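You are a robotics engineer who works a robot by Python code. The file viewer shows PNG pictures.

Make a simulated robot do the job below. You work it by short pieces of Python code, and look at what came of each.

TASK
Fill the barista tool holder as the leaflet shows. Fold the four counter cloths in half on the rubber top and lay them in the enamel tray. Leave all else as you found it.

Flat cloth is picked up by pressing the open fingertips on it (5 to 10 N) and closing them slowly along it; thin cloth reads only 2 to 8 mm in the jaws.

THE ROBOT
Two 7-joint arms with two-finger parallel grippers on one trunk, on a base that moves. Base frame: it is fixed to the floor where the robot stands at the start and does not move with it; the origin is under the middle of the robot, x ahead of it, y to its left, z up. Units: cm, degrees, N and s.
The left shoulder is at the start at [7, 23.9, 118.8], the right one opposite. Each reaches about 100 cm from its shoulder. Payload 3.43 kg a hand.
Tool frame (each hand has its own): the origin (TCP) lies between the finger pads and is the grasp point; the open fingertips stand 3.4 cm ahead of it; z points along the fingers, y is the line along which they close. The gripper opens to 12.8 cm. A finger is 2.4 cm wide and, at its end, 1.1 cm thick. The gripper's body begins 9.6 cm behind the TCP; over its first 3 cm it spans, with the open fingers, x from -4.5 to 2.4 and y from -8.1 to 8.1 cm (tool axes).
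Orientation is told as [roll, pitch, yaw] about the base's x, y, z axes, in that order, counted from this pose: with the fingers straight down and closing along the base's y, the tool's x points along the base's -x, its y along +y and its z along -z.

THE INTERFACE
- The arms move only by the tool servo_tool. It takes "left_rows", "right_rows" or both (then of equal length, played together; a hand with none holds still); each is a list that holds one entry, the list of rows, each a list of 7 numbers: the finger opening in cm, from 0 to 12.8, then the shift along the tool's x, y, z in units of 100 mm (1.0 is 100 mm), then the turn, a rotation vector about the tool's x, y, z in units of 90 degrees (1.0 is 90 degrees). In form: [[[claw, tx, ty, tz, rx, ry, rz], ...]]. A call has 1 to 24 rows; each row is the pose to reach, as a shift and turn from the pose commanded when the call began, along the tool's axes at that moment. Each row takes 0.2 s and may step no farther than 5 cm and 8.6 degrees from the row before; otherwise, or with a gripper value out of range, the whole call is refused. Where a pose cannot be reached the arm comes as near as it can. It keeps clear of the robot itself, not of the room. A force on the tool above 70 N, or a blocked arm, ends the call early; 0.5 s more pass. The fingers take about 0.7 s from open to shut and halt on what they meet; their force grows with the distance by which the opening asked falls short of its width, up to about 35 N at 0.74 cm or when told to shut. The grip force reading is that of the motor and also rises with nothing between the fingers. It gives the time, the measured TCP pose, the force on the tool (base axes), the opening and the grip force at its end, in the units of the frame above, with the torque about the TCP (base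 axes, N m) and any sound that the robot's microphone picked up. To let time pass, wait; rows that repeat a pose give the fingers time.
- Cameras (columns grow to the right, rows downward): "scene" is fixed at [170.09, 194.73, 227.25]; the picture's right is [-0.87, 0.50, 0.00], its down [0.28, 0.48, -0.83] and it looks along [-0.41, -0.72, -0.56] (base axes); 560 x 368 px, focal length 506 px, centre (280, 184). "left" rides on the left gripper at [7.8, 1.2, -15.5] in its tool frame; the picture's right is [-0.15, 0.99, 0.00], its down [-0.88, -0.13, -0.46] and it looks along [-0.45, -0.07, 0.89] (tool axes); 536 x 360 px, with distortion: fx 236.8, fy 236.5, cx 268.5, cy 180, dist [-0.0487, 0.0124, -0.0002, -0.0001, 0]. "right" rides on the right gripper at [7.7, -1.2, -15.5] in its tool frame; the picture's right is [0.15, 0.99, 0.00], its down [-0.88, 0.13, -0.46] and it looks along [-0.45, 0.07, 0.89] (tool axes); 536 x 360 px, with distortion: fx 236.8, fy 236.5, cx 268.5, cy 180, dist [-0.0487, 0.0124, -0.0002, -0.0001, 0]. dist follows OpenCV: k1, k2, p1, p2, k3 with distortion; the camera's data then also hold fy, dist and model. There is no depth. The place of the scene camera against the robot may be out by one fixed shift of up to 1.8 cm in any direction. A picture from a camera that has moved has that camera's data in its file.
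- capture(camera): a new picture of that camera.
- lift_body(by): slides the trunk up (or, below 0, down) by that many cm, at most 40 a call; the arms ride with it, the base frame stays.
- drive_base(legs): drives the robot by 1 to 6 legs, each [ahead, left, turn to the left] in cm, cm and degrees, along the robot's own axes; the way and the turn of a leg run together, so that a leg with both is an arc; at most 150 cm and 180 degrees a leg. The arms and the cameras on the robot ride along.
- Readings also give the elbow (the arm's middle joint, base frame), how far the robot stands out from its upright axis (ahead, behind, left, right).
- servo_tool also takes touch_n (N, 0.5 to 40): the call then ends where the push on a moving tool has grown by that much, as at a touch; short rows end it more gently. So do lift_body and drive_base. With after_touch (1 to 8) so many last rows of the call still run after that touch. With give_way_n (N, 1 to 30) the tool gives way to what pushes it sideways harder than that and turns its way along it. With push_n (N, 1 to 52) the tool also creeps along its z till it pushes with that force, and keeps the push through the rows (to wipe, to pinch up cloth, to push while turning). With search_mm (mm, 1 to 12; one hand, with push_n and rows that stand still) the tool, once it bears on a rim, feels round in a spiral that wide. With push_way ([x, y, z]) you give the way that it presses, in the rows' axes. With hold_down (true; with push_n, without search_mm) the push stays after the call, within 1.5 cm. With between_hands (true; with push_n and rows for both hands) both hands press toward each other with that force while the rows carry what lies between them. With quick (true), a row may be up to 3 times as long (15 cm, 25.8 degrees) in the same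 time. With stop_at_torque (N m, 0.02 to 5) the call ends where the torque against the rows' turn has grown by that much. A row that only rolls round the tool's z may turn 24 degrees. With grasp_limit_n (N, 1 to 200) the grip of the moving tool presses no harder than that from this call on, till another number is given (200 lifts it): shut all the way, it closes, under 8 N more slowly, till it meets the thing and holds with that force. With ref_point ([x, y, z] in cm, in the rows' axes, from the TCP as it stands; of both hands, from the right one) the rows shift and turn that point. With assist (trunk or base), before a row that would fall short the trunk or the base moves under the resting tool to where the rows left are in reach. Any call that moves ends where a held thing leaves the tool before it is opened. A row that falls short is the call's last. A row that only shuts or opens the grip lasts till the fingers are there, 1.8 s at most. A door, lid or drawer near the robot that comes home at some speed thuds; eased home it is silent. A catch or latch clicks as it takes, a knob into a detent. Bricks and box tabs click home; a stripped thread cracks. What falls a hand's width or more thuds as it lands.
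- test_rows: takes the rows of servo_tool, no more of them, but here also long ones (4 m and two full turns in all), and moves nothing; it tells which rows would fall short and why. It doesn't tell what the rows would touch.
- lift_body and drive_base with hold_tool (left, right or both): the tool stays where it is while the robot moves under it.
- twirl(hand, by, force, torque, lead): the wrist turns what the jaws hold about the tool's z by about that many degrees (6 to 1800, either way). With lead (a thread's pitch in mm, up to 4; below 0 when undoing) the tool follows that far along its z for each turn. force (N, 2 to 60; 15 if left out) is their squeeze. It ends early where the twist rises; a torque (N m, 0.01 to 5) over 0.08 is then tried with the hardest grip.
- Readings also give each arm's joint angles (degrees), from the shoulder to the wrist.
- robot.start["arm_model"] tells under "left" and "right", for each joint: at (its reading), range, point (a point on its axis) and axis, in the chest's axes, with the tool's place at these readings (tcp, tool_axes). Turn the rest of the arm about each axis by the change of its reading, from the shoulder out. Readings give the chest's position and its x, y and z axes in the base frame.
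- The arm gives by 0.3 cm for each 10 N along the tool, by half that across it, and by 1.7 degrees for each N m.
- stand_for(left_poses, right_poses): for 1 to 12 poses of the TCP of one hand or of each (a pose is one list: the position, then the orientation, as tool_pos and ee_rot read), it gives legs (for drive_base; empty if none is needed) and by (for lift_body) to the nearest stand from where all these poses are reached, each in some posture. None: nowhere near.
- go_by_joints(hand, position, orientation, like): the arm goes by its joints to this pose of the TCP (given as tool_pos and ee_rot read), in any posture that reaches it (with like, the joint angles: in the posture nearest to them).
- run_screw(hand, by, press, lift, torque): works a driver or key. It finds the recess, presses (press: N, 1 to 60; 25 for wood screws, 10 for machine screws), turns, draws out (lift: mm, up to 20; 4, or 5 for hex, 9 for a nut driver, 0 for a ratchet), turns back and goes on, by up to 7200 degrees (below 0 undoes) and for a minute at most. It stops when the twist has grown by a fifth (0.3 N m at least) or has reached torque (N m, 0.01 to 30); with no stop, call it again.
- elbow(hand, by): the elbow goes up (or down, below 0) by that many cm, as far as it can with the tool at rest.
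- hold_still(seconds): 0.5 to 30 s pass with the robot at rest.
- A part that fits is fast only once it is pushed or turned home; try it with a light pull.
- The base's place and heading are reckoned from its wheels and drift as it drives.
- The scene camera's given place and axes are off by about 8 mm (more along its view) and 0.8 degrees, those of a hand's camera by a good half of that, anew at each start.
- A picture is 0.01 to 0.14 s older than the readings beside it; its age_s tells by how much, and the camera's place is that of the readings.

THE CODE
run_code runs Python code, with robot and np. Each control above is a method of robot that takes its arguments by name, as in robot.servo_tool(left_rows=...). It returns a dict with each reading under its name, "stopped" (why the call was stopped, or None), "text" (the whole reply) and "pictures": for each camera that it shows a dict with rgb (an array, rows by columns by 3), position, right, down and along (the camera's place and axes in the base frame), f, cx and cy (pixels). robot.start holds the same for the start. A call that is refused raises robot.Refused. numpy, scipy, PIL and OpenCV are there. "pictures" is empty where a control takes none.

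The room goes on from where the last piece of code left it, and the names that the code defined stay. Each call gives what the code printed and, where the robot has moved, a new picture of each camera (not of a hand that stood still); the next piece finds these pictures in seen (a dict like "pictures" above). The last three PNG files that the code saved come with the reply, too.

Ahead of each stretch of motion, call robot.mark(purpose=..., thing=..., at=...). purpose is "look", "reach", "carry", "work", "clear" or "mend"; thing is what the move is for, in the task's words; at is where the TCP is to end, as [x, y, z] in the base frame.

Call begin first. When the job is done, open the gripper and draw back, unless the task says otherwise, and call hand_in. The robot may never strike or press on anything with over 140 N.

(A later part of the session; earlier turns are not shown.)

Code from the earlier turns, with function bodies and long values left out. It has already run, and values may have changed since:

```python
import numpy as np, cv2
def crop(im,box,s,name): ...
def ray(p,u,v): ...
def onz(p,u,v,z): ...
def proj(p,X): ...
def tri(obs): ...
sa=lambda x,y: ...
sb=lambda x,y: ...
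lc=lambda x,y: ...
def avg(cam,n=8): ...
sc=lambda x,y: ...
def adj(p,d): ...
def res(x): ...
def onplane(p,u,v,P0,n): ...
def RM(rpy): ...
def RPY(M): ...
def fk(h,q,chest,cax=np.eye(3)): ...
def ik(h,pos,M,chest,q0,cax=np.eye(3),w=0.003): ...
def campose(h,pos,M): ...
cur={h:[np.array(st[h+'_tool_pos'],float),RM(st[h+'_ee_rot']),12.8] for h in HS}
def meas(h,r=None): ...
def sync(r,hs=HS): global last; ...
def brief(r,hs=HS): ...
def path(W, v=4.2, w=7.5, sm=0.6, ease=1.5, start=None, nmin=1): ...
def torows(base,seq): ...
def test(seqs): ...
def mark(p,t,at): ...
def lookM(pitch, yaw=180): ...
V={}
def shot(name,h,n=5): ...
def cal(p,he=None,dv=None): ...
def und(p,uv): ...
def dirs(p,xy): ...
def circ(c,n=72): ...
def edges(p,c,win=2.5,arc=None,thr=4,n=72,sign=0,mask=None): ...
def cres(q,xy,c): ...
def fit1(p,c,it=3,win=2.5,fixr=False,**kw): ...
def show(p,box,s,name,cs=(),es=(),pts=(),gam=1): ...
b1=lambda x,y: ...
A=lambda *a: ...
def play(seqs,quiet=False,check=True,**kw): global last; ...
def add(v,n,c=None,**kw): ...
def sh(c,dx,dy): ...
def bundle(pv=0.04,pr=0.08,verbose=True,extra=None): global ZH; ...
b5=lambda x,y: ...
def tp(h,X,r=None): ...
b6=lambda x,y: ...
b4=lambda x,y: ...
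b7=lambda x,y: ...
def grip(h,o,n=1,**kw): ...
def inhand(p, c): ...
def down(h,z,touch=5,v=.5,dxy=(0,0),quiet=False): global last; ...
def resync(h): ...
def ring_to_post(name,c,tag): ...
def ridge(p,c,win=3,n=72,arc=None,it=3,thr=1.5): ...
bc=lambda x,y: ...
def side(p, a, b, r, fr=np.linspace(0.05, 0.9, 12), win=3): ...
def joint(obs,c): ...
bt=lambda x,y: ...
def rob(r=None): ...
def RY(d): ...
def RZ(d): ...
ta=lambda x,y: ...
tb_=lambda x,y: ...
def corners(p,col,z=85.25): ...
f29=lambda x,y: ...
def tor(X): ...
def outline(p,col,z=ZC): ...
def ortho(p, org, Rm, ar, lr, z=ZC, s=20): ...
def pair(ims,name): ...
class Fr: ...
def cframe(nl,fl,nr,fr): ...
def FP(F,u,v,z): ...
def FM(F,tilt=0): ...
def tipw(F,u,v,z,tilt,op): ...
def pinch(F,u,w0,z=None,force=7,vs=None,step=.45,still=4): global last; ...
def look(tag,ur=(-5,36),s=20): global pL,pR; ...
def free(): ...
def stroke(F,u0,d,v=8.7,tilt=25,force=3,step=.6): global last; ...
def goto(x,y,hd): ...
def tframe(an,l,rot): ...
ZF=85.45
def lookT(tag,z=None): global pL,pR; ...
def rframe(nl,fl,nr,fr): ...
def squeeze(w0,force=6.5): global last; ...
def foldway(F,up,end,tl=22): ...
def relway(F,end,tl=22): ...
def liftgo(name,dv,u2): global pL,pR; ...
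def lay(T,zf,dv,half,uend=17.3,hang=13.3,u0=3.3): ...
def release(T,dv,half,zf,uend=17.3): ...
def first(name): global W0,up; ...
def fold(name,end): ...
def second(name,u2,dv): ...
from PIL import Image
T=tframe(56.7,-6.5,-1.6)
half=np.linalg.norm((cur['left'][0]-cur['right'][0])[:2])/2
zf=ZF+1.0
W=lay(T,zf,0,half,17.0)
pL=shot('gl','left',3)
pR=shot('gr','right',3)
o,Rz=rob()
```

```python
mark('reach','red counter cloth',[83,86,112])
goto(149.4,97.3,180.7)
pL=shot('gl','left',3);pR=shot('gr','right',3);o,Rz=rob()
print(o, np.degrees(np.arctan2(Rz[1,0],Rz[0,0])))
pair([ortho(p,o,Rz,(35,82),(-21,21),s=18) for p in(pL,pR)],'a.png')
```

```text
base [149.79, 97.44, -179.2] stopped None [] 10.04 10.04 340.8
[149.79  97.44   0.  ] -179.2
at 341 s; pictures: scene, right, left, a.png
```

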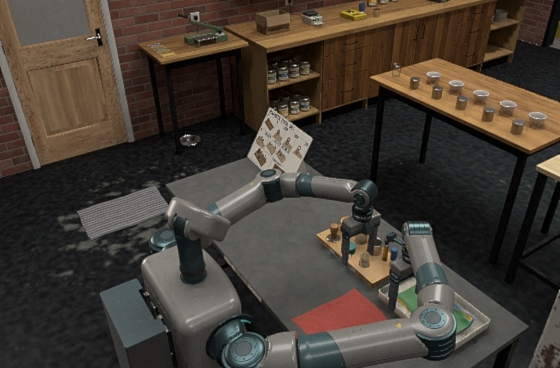

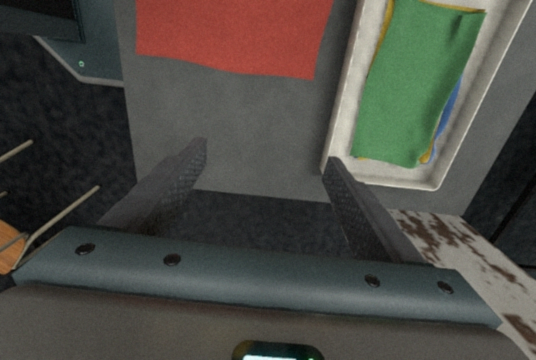

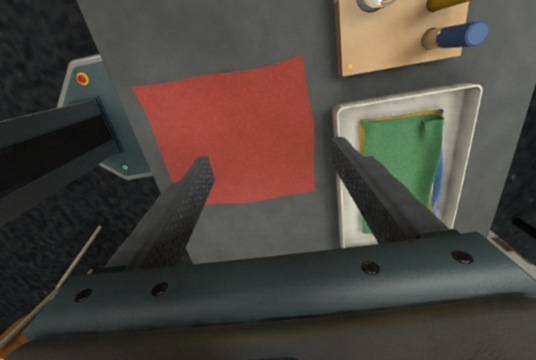

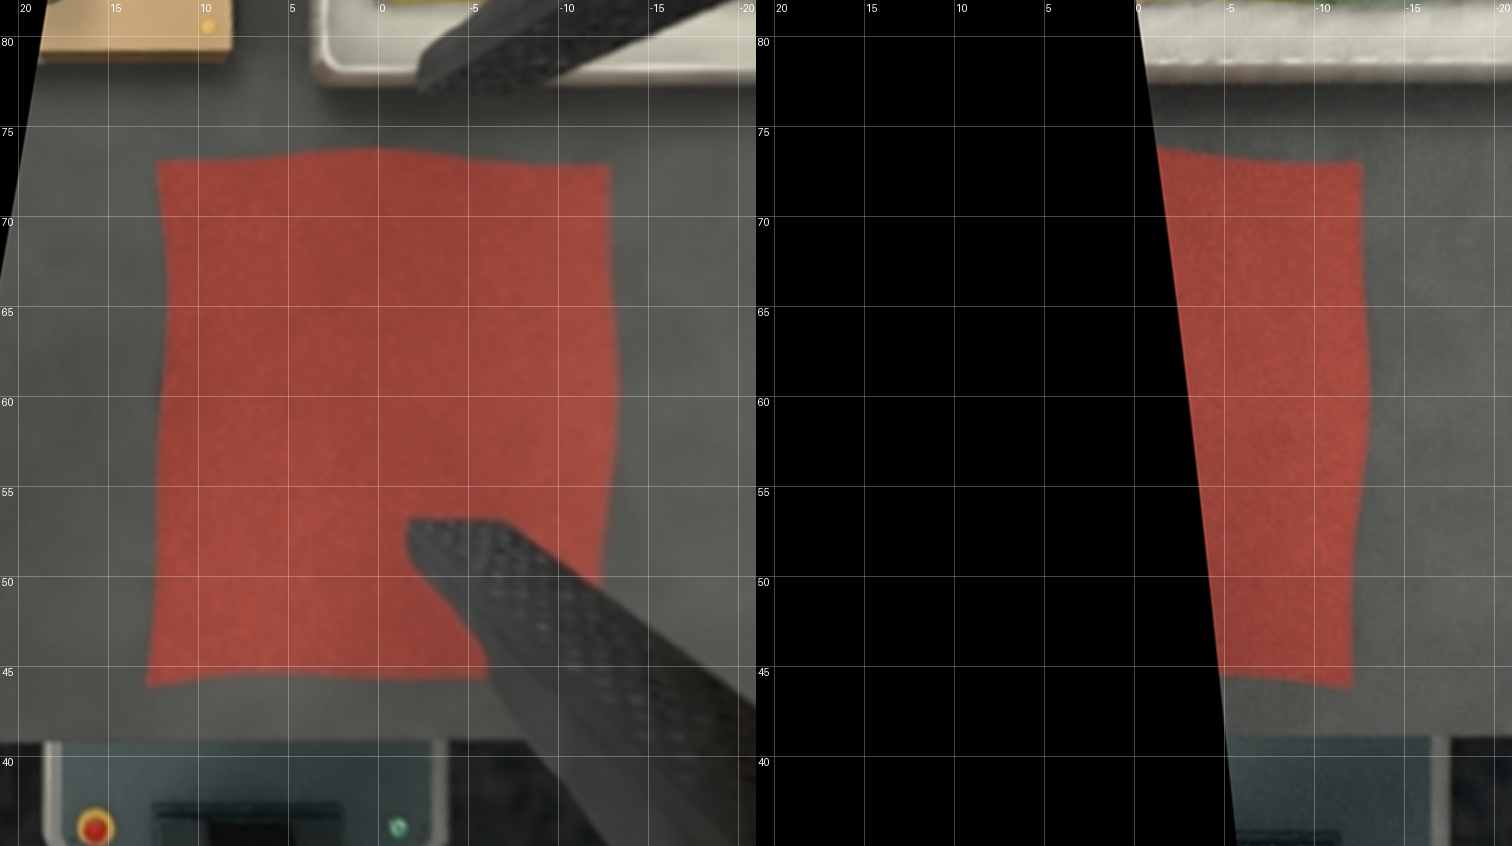

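```python
F=rframe((43.9,12.9),(73.1,12.3),(43.8,-12.1),(72.9,-12.7))
print(F)
import inspect
```

```text
<Fr object at 0x7f0efcbd9370>
at 341 s; pictures: none, as the robot has not moved
```

```python
first('red counter cloth')
```

```text
29.15617430322435 25.00044999595007 -179.96146699235177
TEST 18 every row is in reach
t 343.5 stopped: None
  left [79.53, 86.66, 88.96] [-0.2, -0.1, 89.8] F [0.7, 0.1, 0.3] T [-0.04, 0.12, -0.01] open 3.84 gf 0.1 q [75.0, 19.0, -86.7, 71.5, 77.0, -83.9, -38.1] el [103.0, 62.2, 117.2]
  right [79.51, 106.06, 89.0] [0.1, 0.2, 89.8] F [0.5, 0.4, 0.5] T [-0.07, 0.1, 0.01] open 3.84 gf 0.1 q [81.6, 18.3, -99.2, 72.1, -94.3, 75.9, -34.1] el [101.2, 131.3, 121.2]
  > left joints allow a turn about the tool's z of: [130.0, -240.0]
  > right joints allow a turn about the tool's z of: [210.0, -130.0]
t 351.7 stopped: None
  left [79.53, 86.77, 88.57] [0.2, 0.0, 90.0] F [1.5, -1.0, 6.0] T [-0.03, 0.07, 0.0] open 0.27 gf 10.9 q [74.5, 18.7, -86.6, 71.3, 76.2, -83.5, -37.9] el [103.1, 62.4, 116.9]
  right [79.44, 106.1, 88.59] [0.4, 0.1, 90.3] F [-1.5, 1.8, 6.0] T [-0.05, 0.08, 0.0] open 0.28 gf 5.2 q [81.2, 18.1, -99.3, 71.6, -94.7, 75.5, -34.7] el [101.2, 131.2, 120.9]
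  > left joints allow a turn about the tool's z of: [130.0, -240.0]
  > right joints allow a turn about the tool's z of: [210.0, -130.0]
at 352 s; pictures: scene, right, left, a.png, b.png
```

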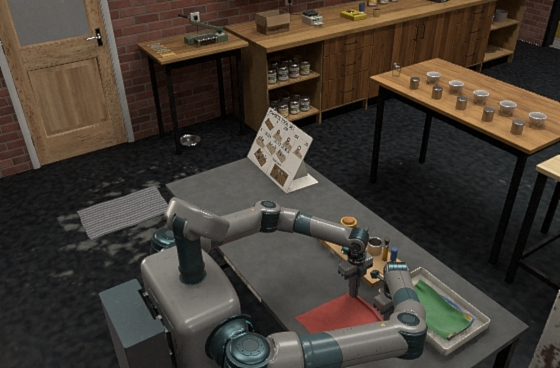

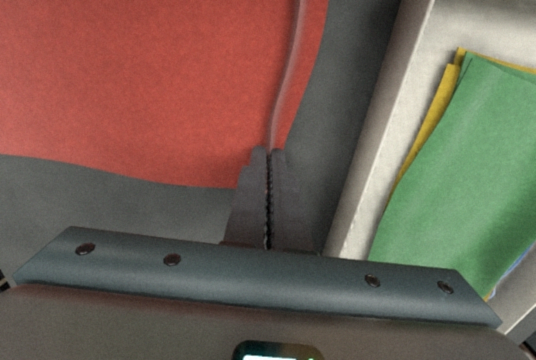

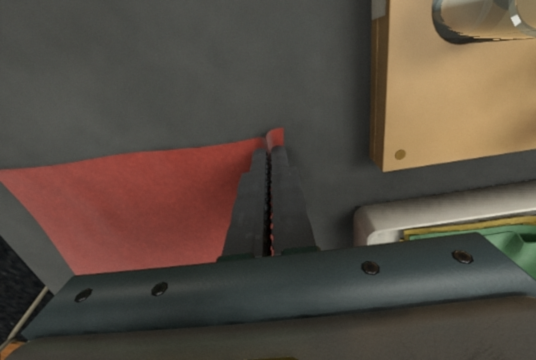

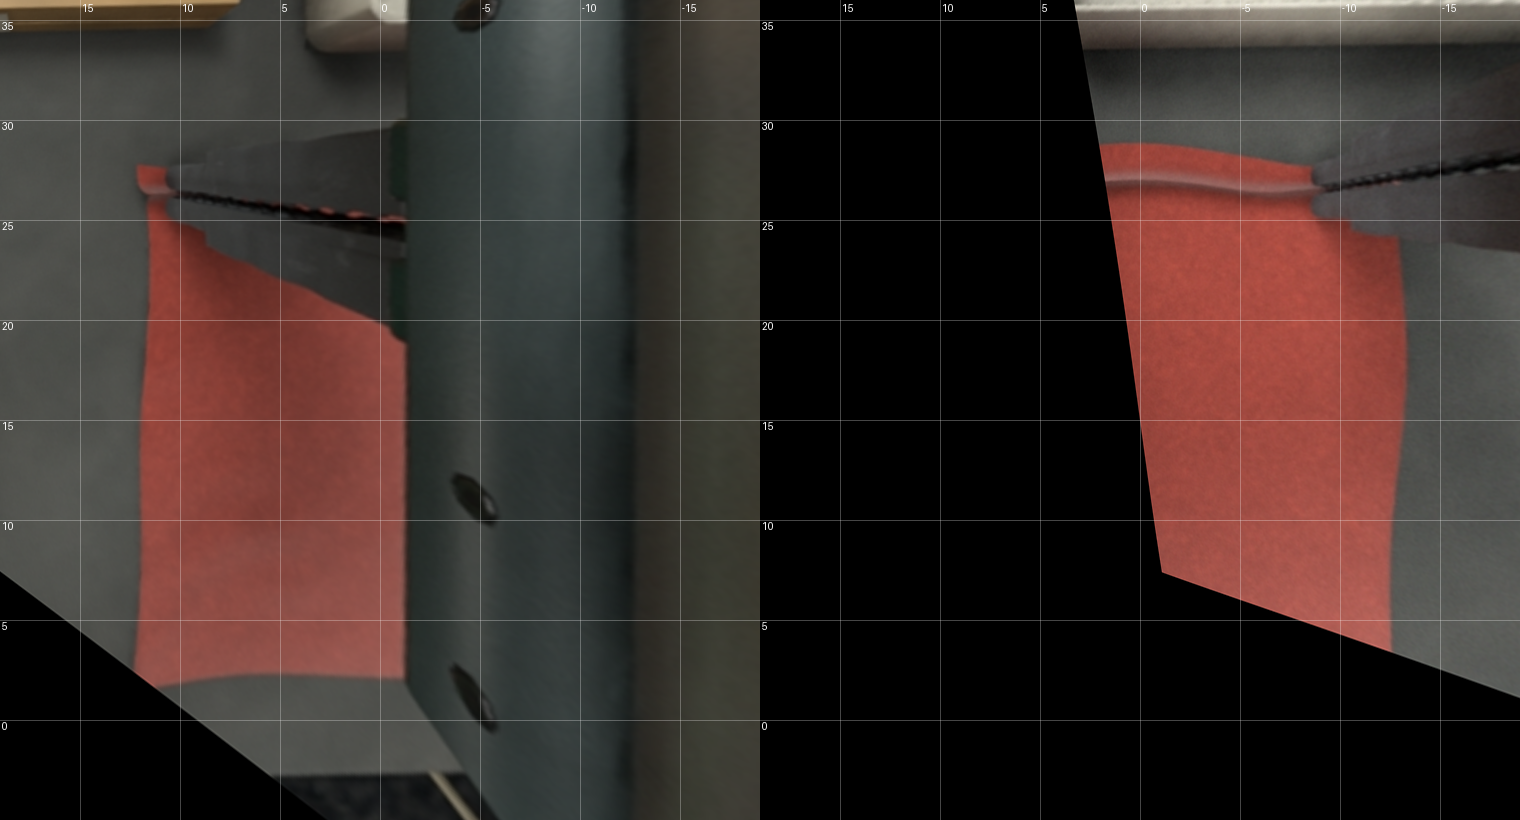

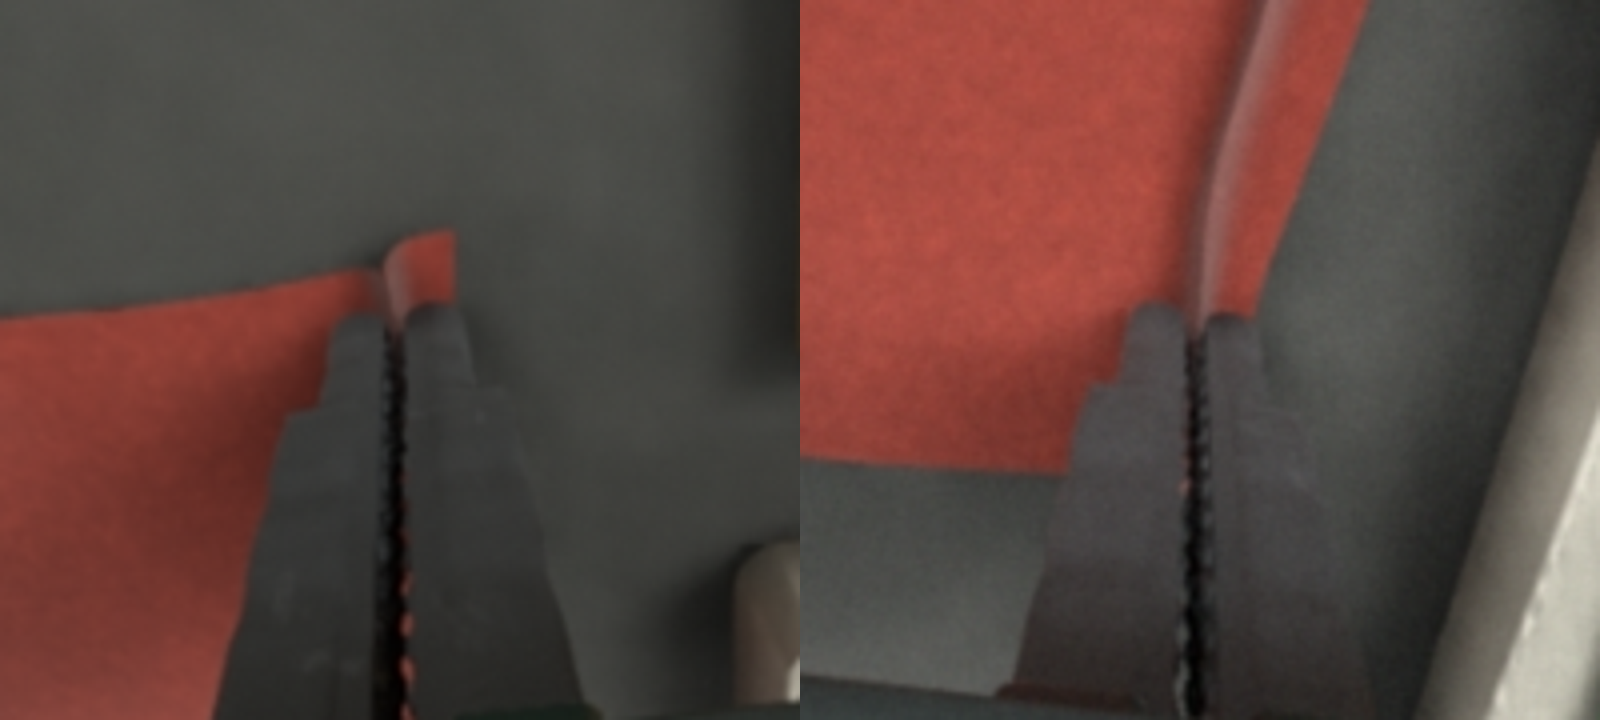

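```python
fold('red counter cloth',2.6)
```

```text
t 356.0 stopped: None
  left [104.71, 86.78, 89.49] [22.0, 0.0, 90.1] F [0.3, 0.9, 0.0] T [-0.11, 0.07, 0.07] open 0.27 gf 11.2 q [66.6, 31.6, -96.8, 135.6, 40.8, -96.5, 12.8] el [108.5, 53.5, 112.3]
  right [104.66, 106.19, 89.53] [22.0, 0.1, 90.2] F [0.3, -0.3, 0.1] T [0.0, 0.09, 0.0] open 0.27 gf 5.0 q [78.5, 27.0, -110.4, 135.1, -136.2, 88.8, 24.8] el [103.8, 137.7, 118.9]
  > left joints allow a turn about the tool's z of: [220.0, -180.0]
  > right joints allow a turn about the tool's z of: [180.0, -230.0]
t 358.4 stopped: None
  left [105.78, 86.75, 93.78] [14.1, -0.1, 90.1] F [0.2, 0.0, -0.7] T [-0.02, 0.08, -0.01] open 3.46 gf 0.0 q [71.4, 31.9, -91.3, 136.3, 57.1, -96.8, 12.0] el [107.3, 53.3, 115.7]
  right [105.78, 106.19, 93.8] [14.2, -0.1, 90.3] F [0.8, 0.1, -0.4] T [0.0, 0.19, 0.01] open 3.47 gf 0.1 q [83.0, 28.2, -104.5, 135.8, -120.7, 87.4, 21.2] el [103.4, 138.4, 122.4]
  > left joints allow a turn about the tool's z of: [220.0, -170.0]
  > right joints allow a turn about the tool's z of: [170.0, -220.0]
at 358 s; pictures: scene, right, left, a.png, b.png
```

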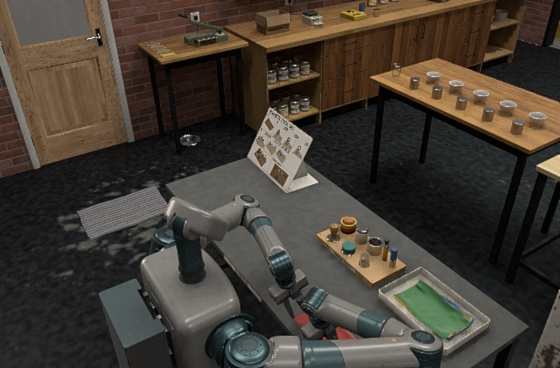

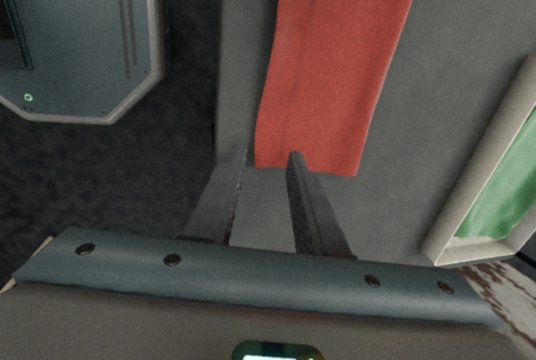

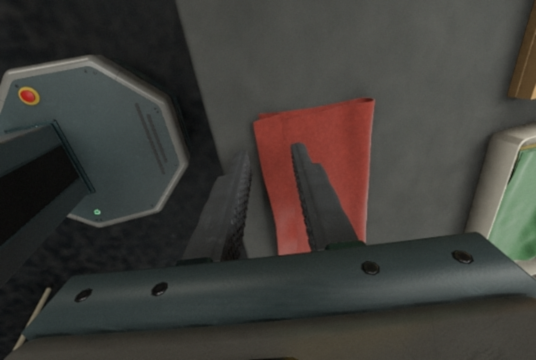

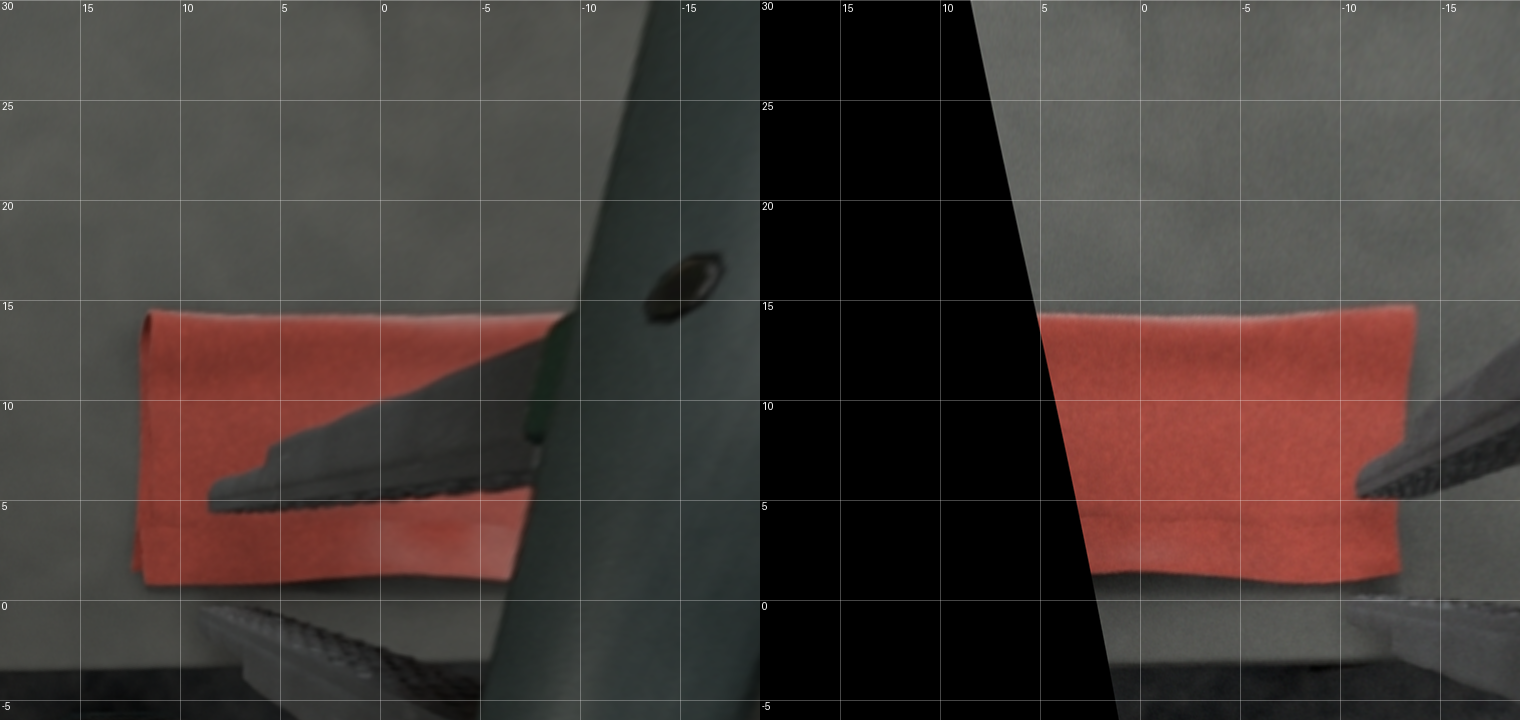

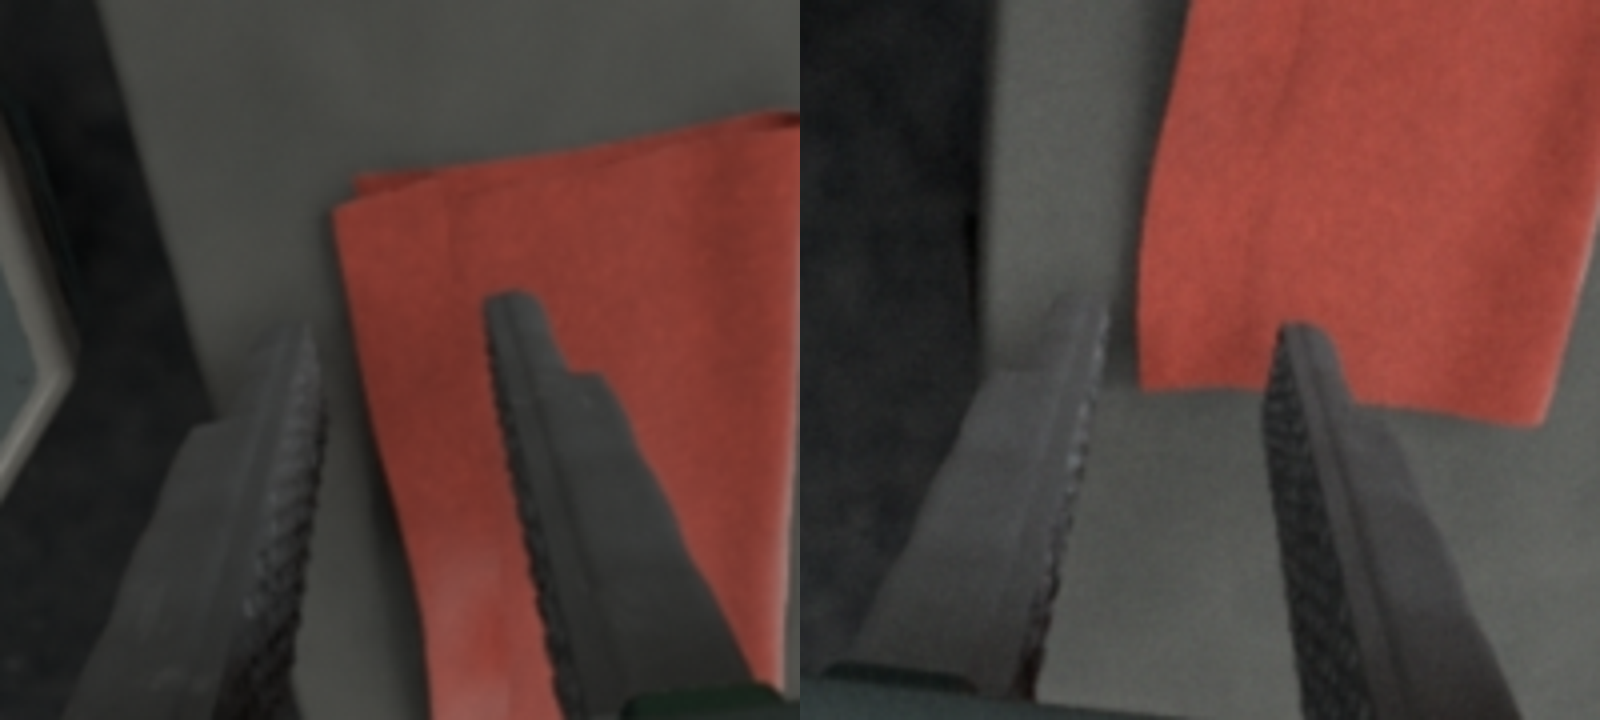

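```python
u2=11.45;dv=-.75
second('red counter cloth',u2,dv)
```

```text
t 360.7 stopped: None
  left [94.56, 87.66, 89.29] [0.2, -0.2, 89.9] F [2.2, 3.1, 6.3] T [0.07, 0.15, -0.03] open 3.44 gf 0.1 q [71.5, 28.3, -88.0, 105.1, 72.2, -87.4, -13.9] el [106.1, 55.7, 115.4]
  right [94.41, 106.83, 89.28] [0.3, 0.5, 89.8] F [-1.9, -2.1, 8.0] T [-0.16, 0.41, 0.04] open 3.51 gf 1.3 q [81.7, 28.5, -102.1, 105.8, -102.1, 76.2, -9.6] el [103.6, 138.6, 121.5]
  > left joints allow a turn about the tool's z of: [160.0, -200.0]
  > right joints allow a turn about the tool's z of: [200.0, -160.0]
t 368.1 stopped: None
  left [94.44, 87.51, 88.63] [0.1, 0.2, 90.0] F [-1.9, 0.0, 8.0] T [-0.08, 0.11, -0.02] open 0.31 gf 4.9 q [71.0, 28.1, -88.2, 104.5, 71.6, -87.4, -14.1] el [106.1, 55.8, 115.1]
  right [94.51, 106.86, 88.7] [0.0, 0.0, 89.7] F [1.3, -0.7, 6.2] T [0.02, -0.03, -0.02] open 0.18 gf 34.7 q [81.2, 28.2, -102.3, 105.4, -102.3, 76.3, -9.5] el [103.6, 138.4, 121.1]
  > left joints allow a turn about the tool's z of: [160.0, -200.0]
  > right joints allow a turn about the tool's z of: [200.0, -160.0]
at 368 s; pictures: scene, right, left, a.png, b.png
```

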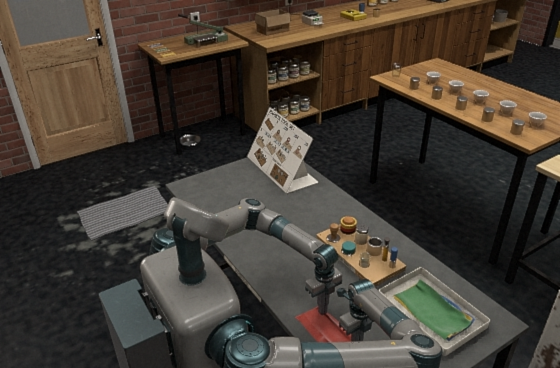

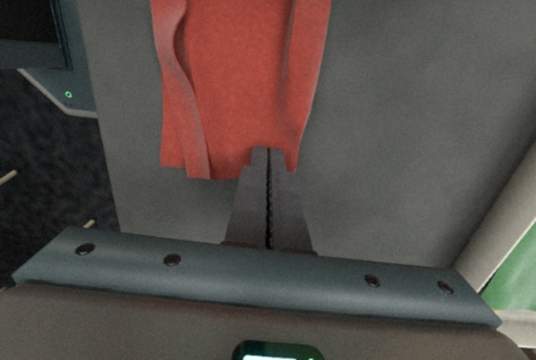

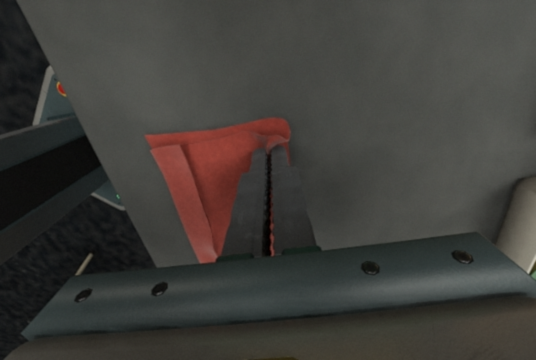

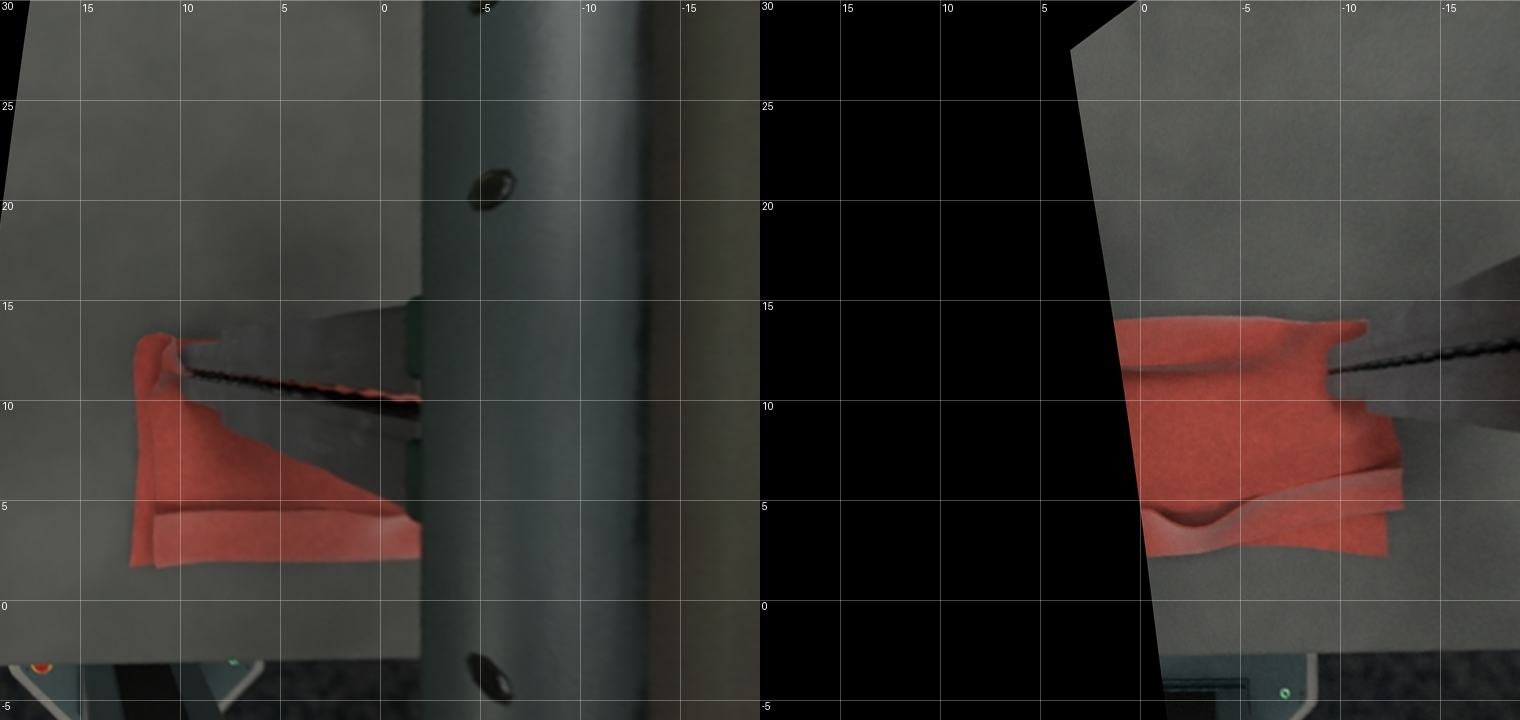

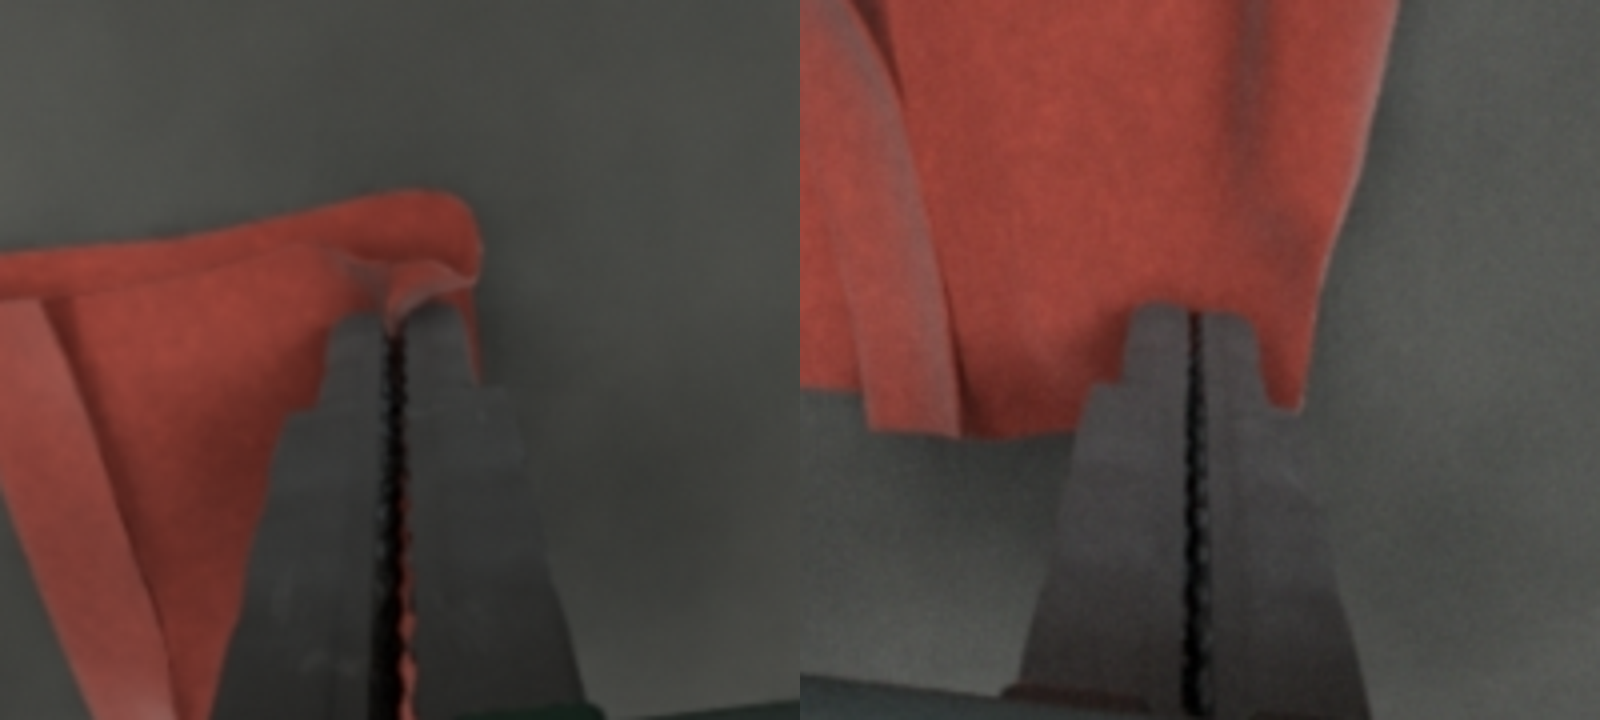

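```python
print(list(V.keys()))
pl=avg('left',8);pr=avg('right',8)
def enh(im,box,s,g=1.0):
    a=np.asarray(Image.fromarray(np.asarray(im).astype(np.uint8)).crop(box).resize(((box[2]-box[0])*s,(box[3]-box[1])*s),Image.LANCZOS)).astype(float)
    a=(a-20)*1.5
    return Image.fromarray(np.clip(a,0,255).astype(np.uint8))
pair([enh(pl['rgb'],(130,100,310,270),4),enh(pr['rgb'],(140,0,340,200),4)],'a.png')
pair([enh(V['x2l']['rgb'],(235,85,395,260),5),enh(V['x2r']['rgb'],(240,0,420,190),4)],'b.png')
```

```text
['L1', 'R1', 'R2', 'L0', 'R0', 'L2', 'L3', 'L4', 'L5', 'L6', 'L7', 'L8', 'L9', 'La', 'redg', 'redh', 'yg', 'yh', 'Lsh', 'shg', 'shh', 'Lcup', 'cupg', 'cuph', 'cupi', 'cups', 'Lbr', 'brp', 'brg', 'brh', 'blp', 'blg', 'blh', 'glp', 'glg', 'glh', 'tlp', 'tlg', 'tlh', 'tmp', 'tmg', 'tmh', 'Lt', 'Rt', 'Rd', 'Ld', 'Rb', 'Lb', 'cl', 'cr', 'p1l', 'p1r', 'f1l', 'f1r', 'r1l', 'r1r', 's1l', 's1r', 'h2l', 'h2r', 'p2l', 'p2r', 'hl', 'hr', 'tl', 'tr', 't1l', 't1r', 't2l', 't2r', 'yl', 'yr', 'y0l', 'y0r', 'y1l', 'y1r', 'y2l', 'y2r', 'y3l', 'y3r', 'y4l', 'y4r', 't3l', 't3r', 't4l', 't4r', 'gl', 'gr', 'x1l', 'x1r', 'x2l', 'x2r', 'x4l', 'x4r', 't5l', 't5r', 't6l', 't6r']
at 368 s; pictures: a.png, b.png
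```

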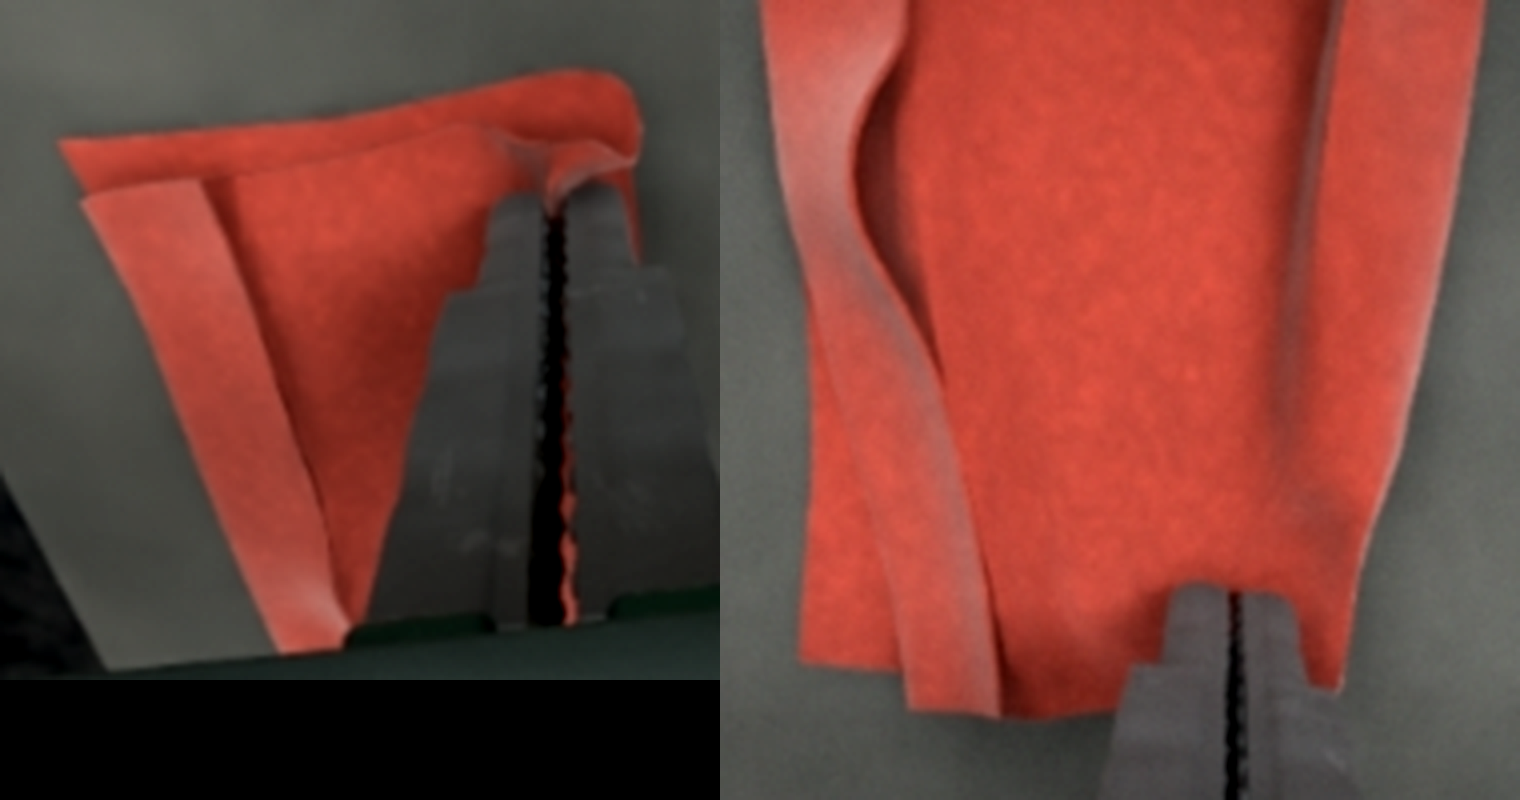

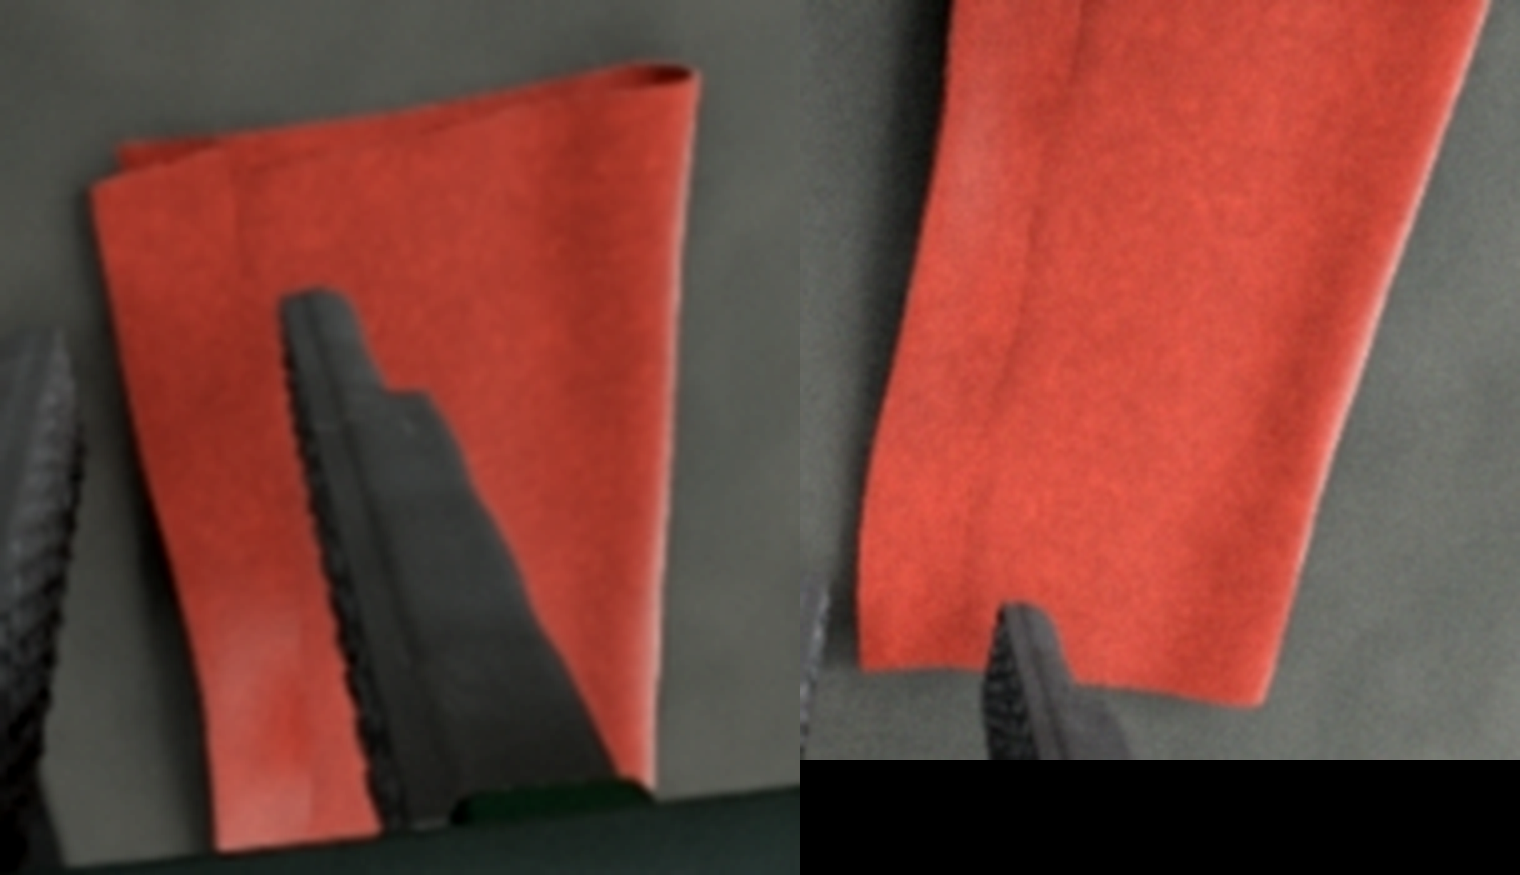

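```python
def grid(keys,name):
    rows=[np.hstack([np.asarray(V[k+s]['rgb']).astype(np.uint8) for s in 'lr']) for k in keys]
    im=Image.fromarray(np.vstack([r[:270] for r in rows]));im=im.resize((int(im.width*1.4),int(im.height*1.4)),Image.BICUBIC);im.save(name)
grid(['y1','y2','y3','y4'],'a.png')
grid(['r1','s1','h2','p2'],'b.png')
```

```text
at 368 s; pictures: a.png, b.png
```

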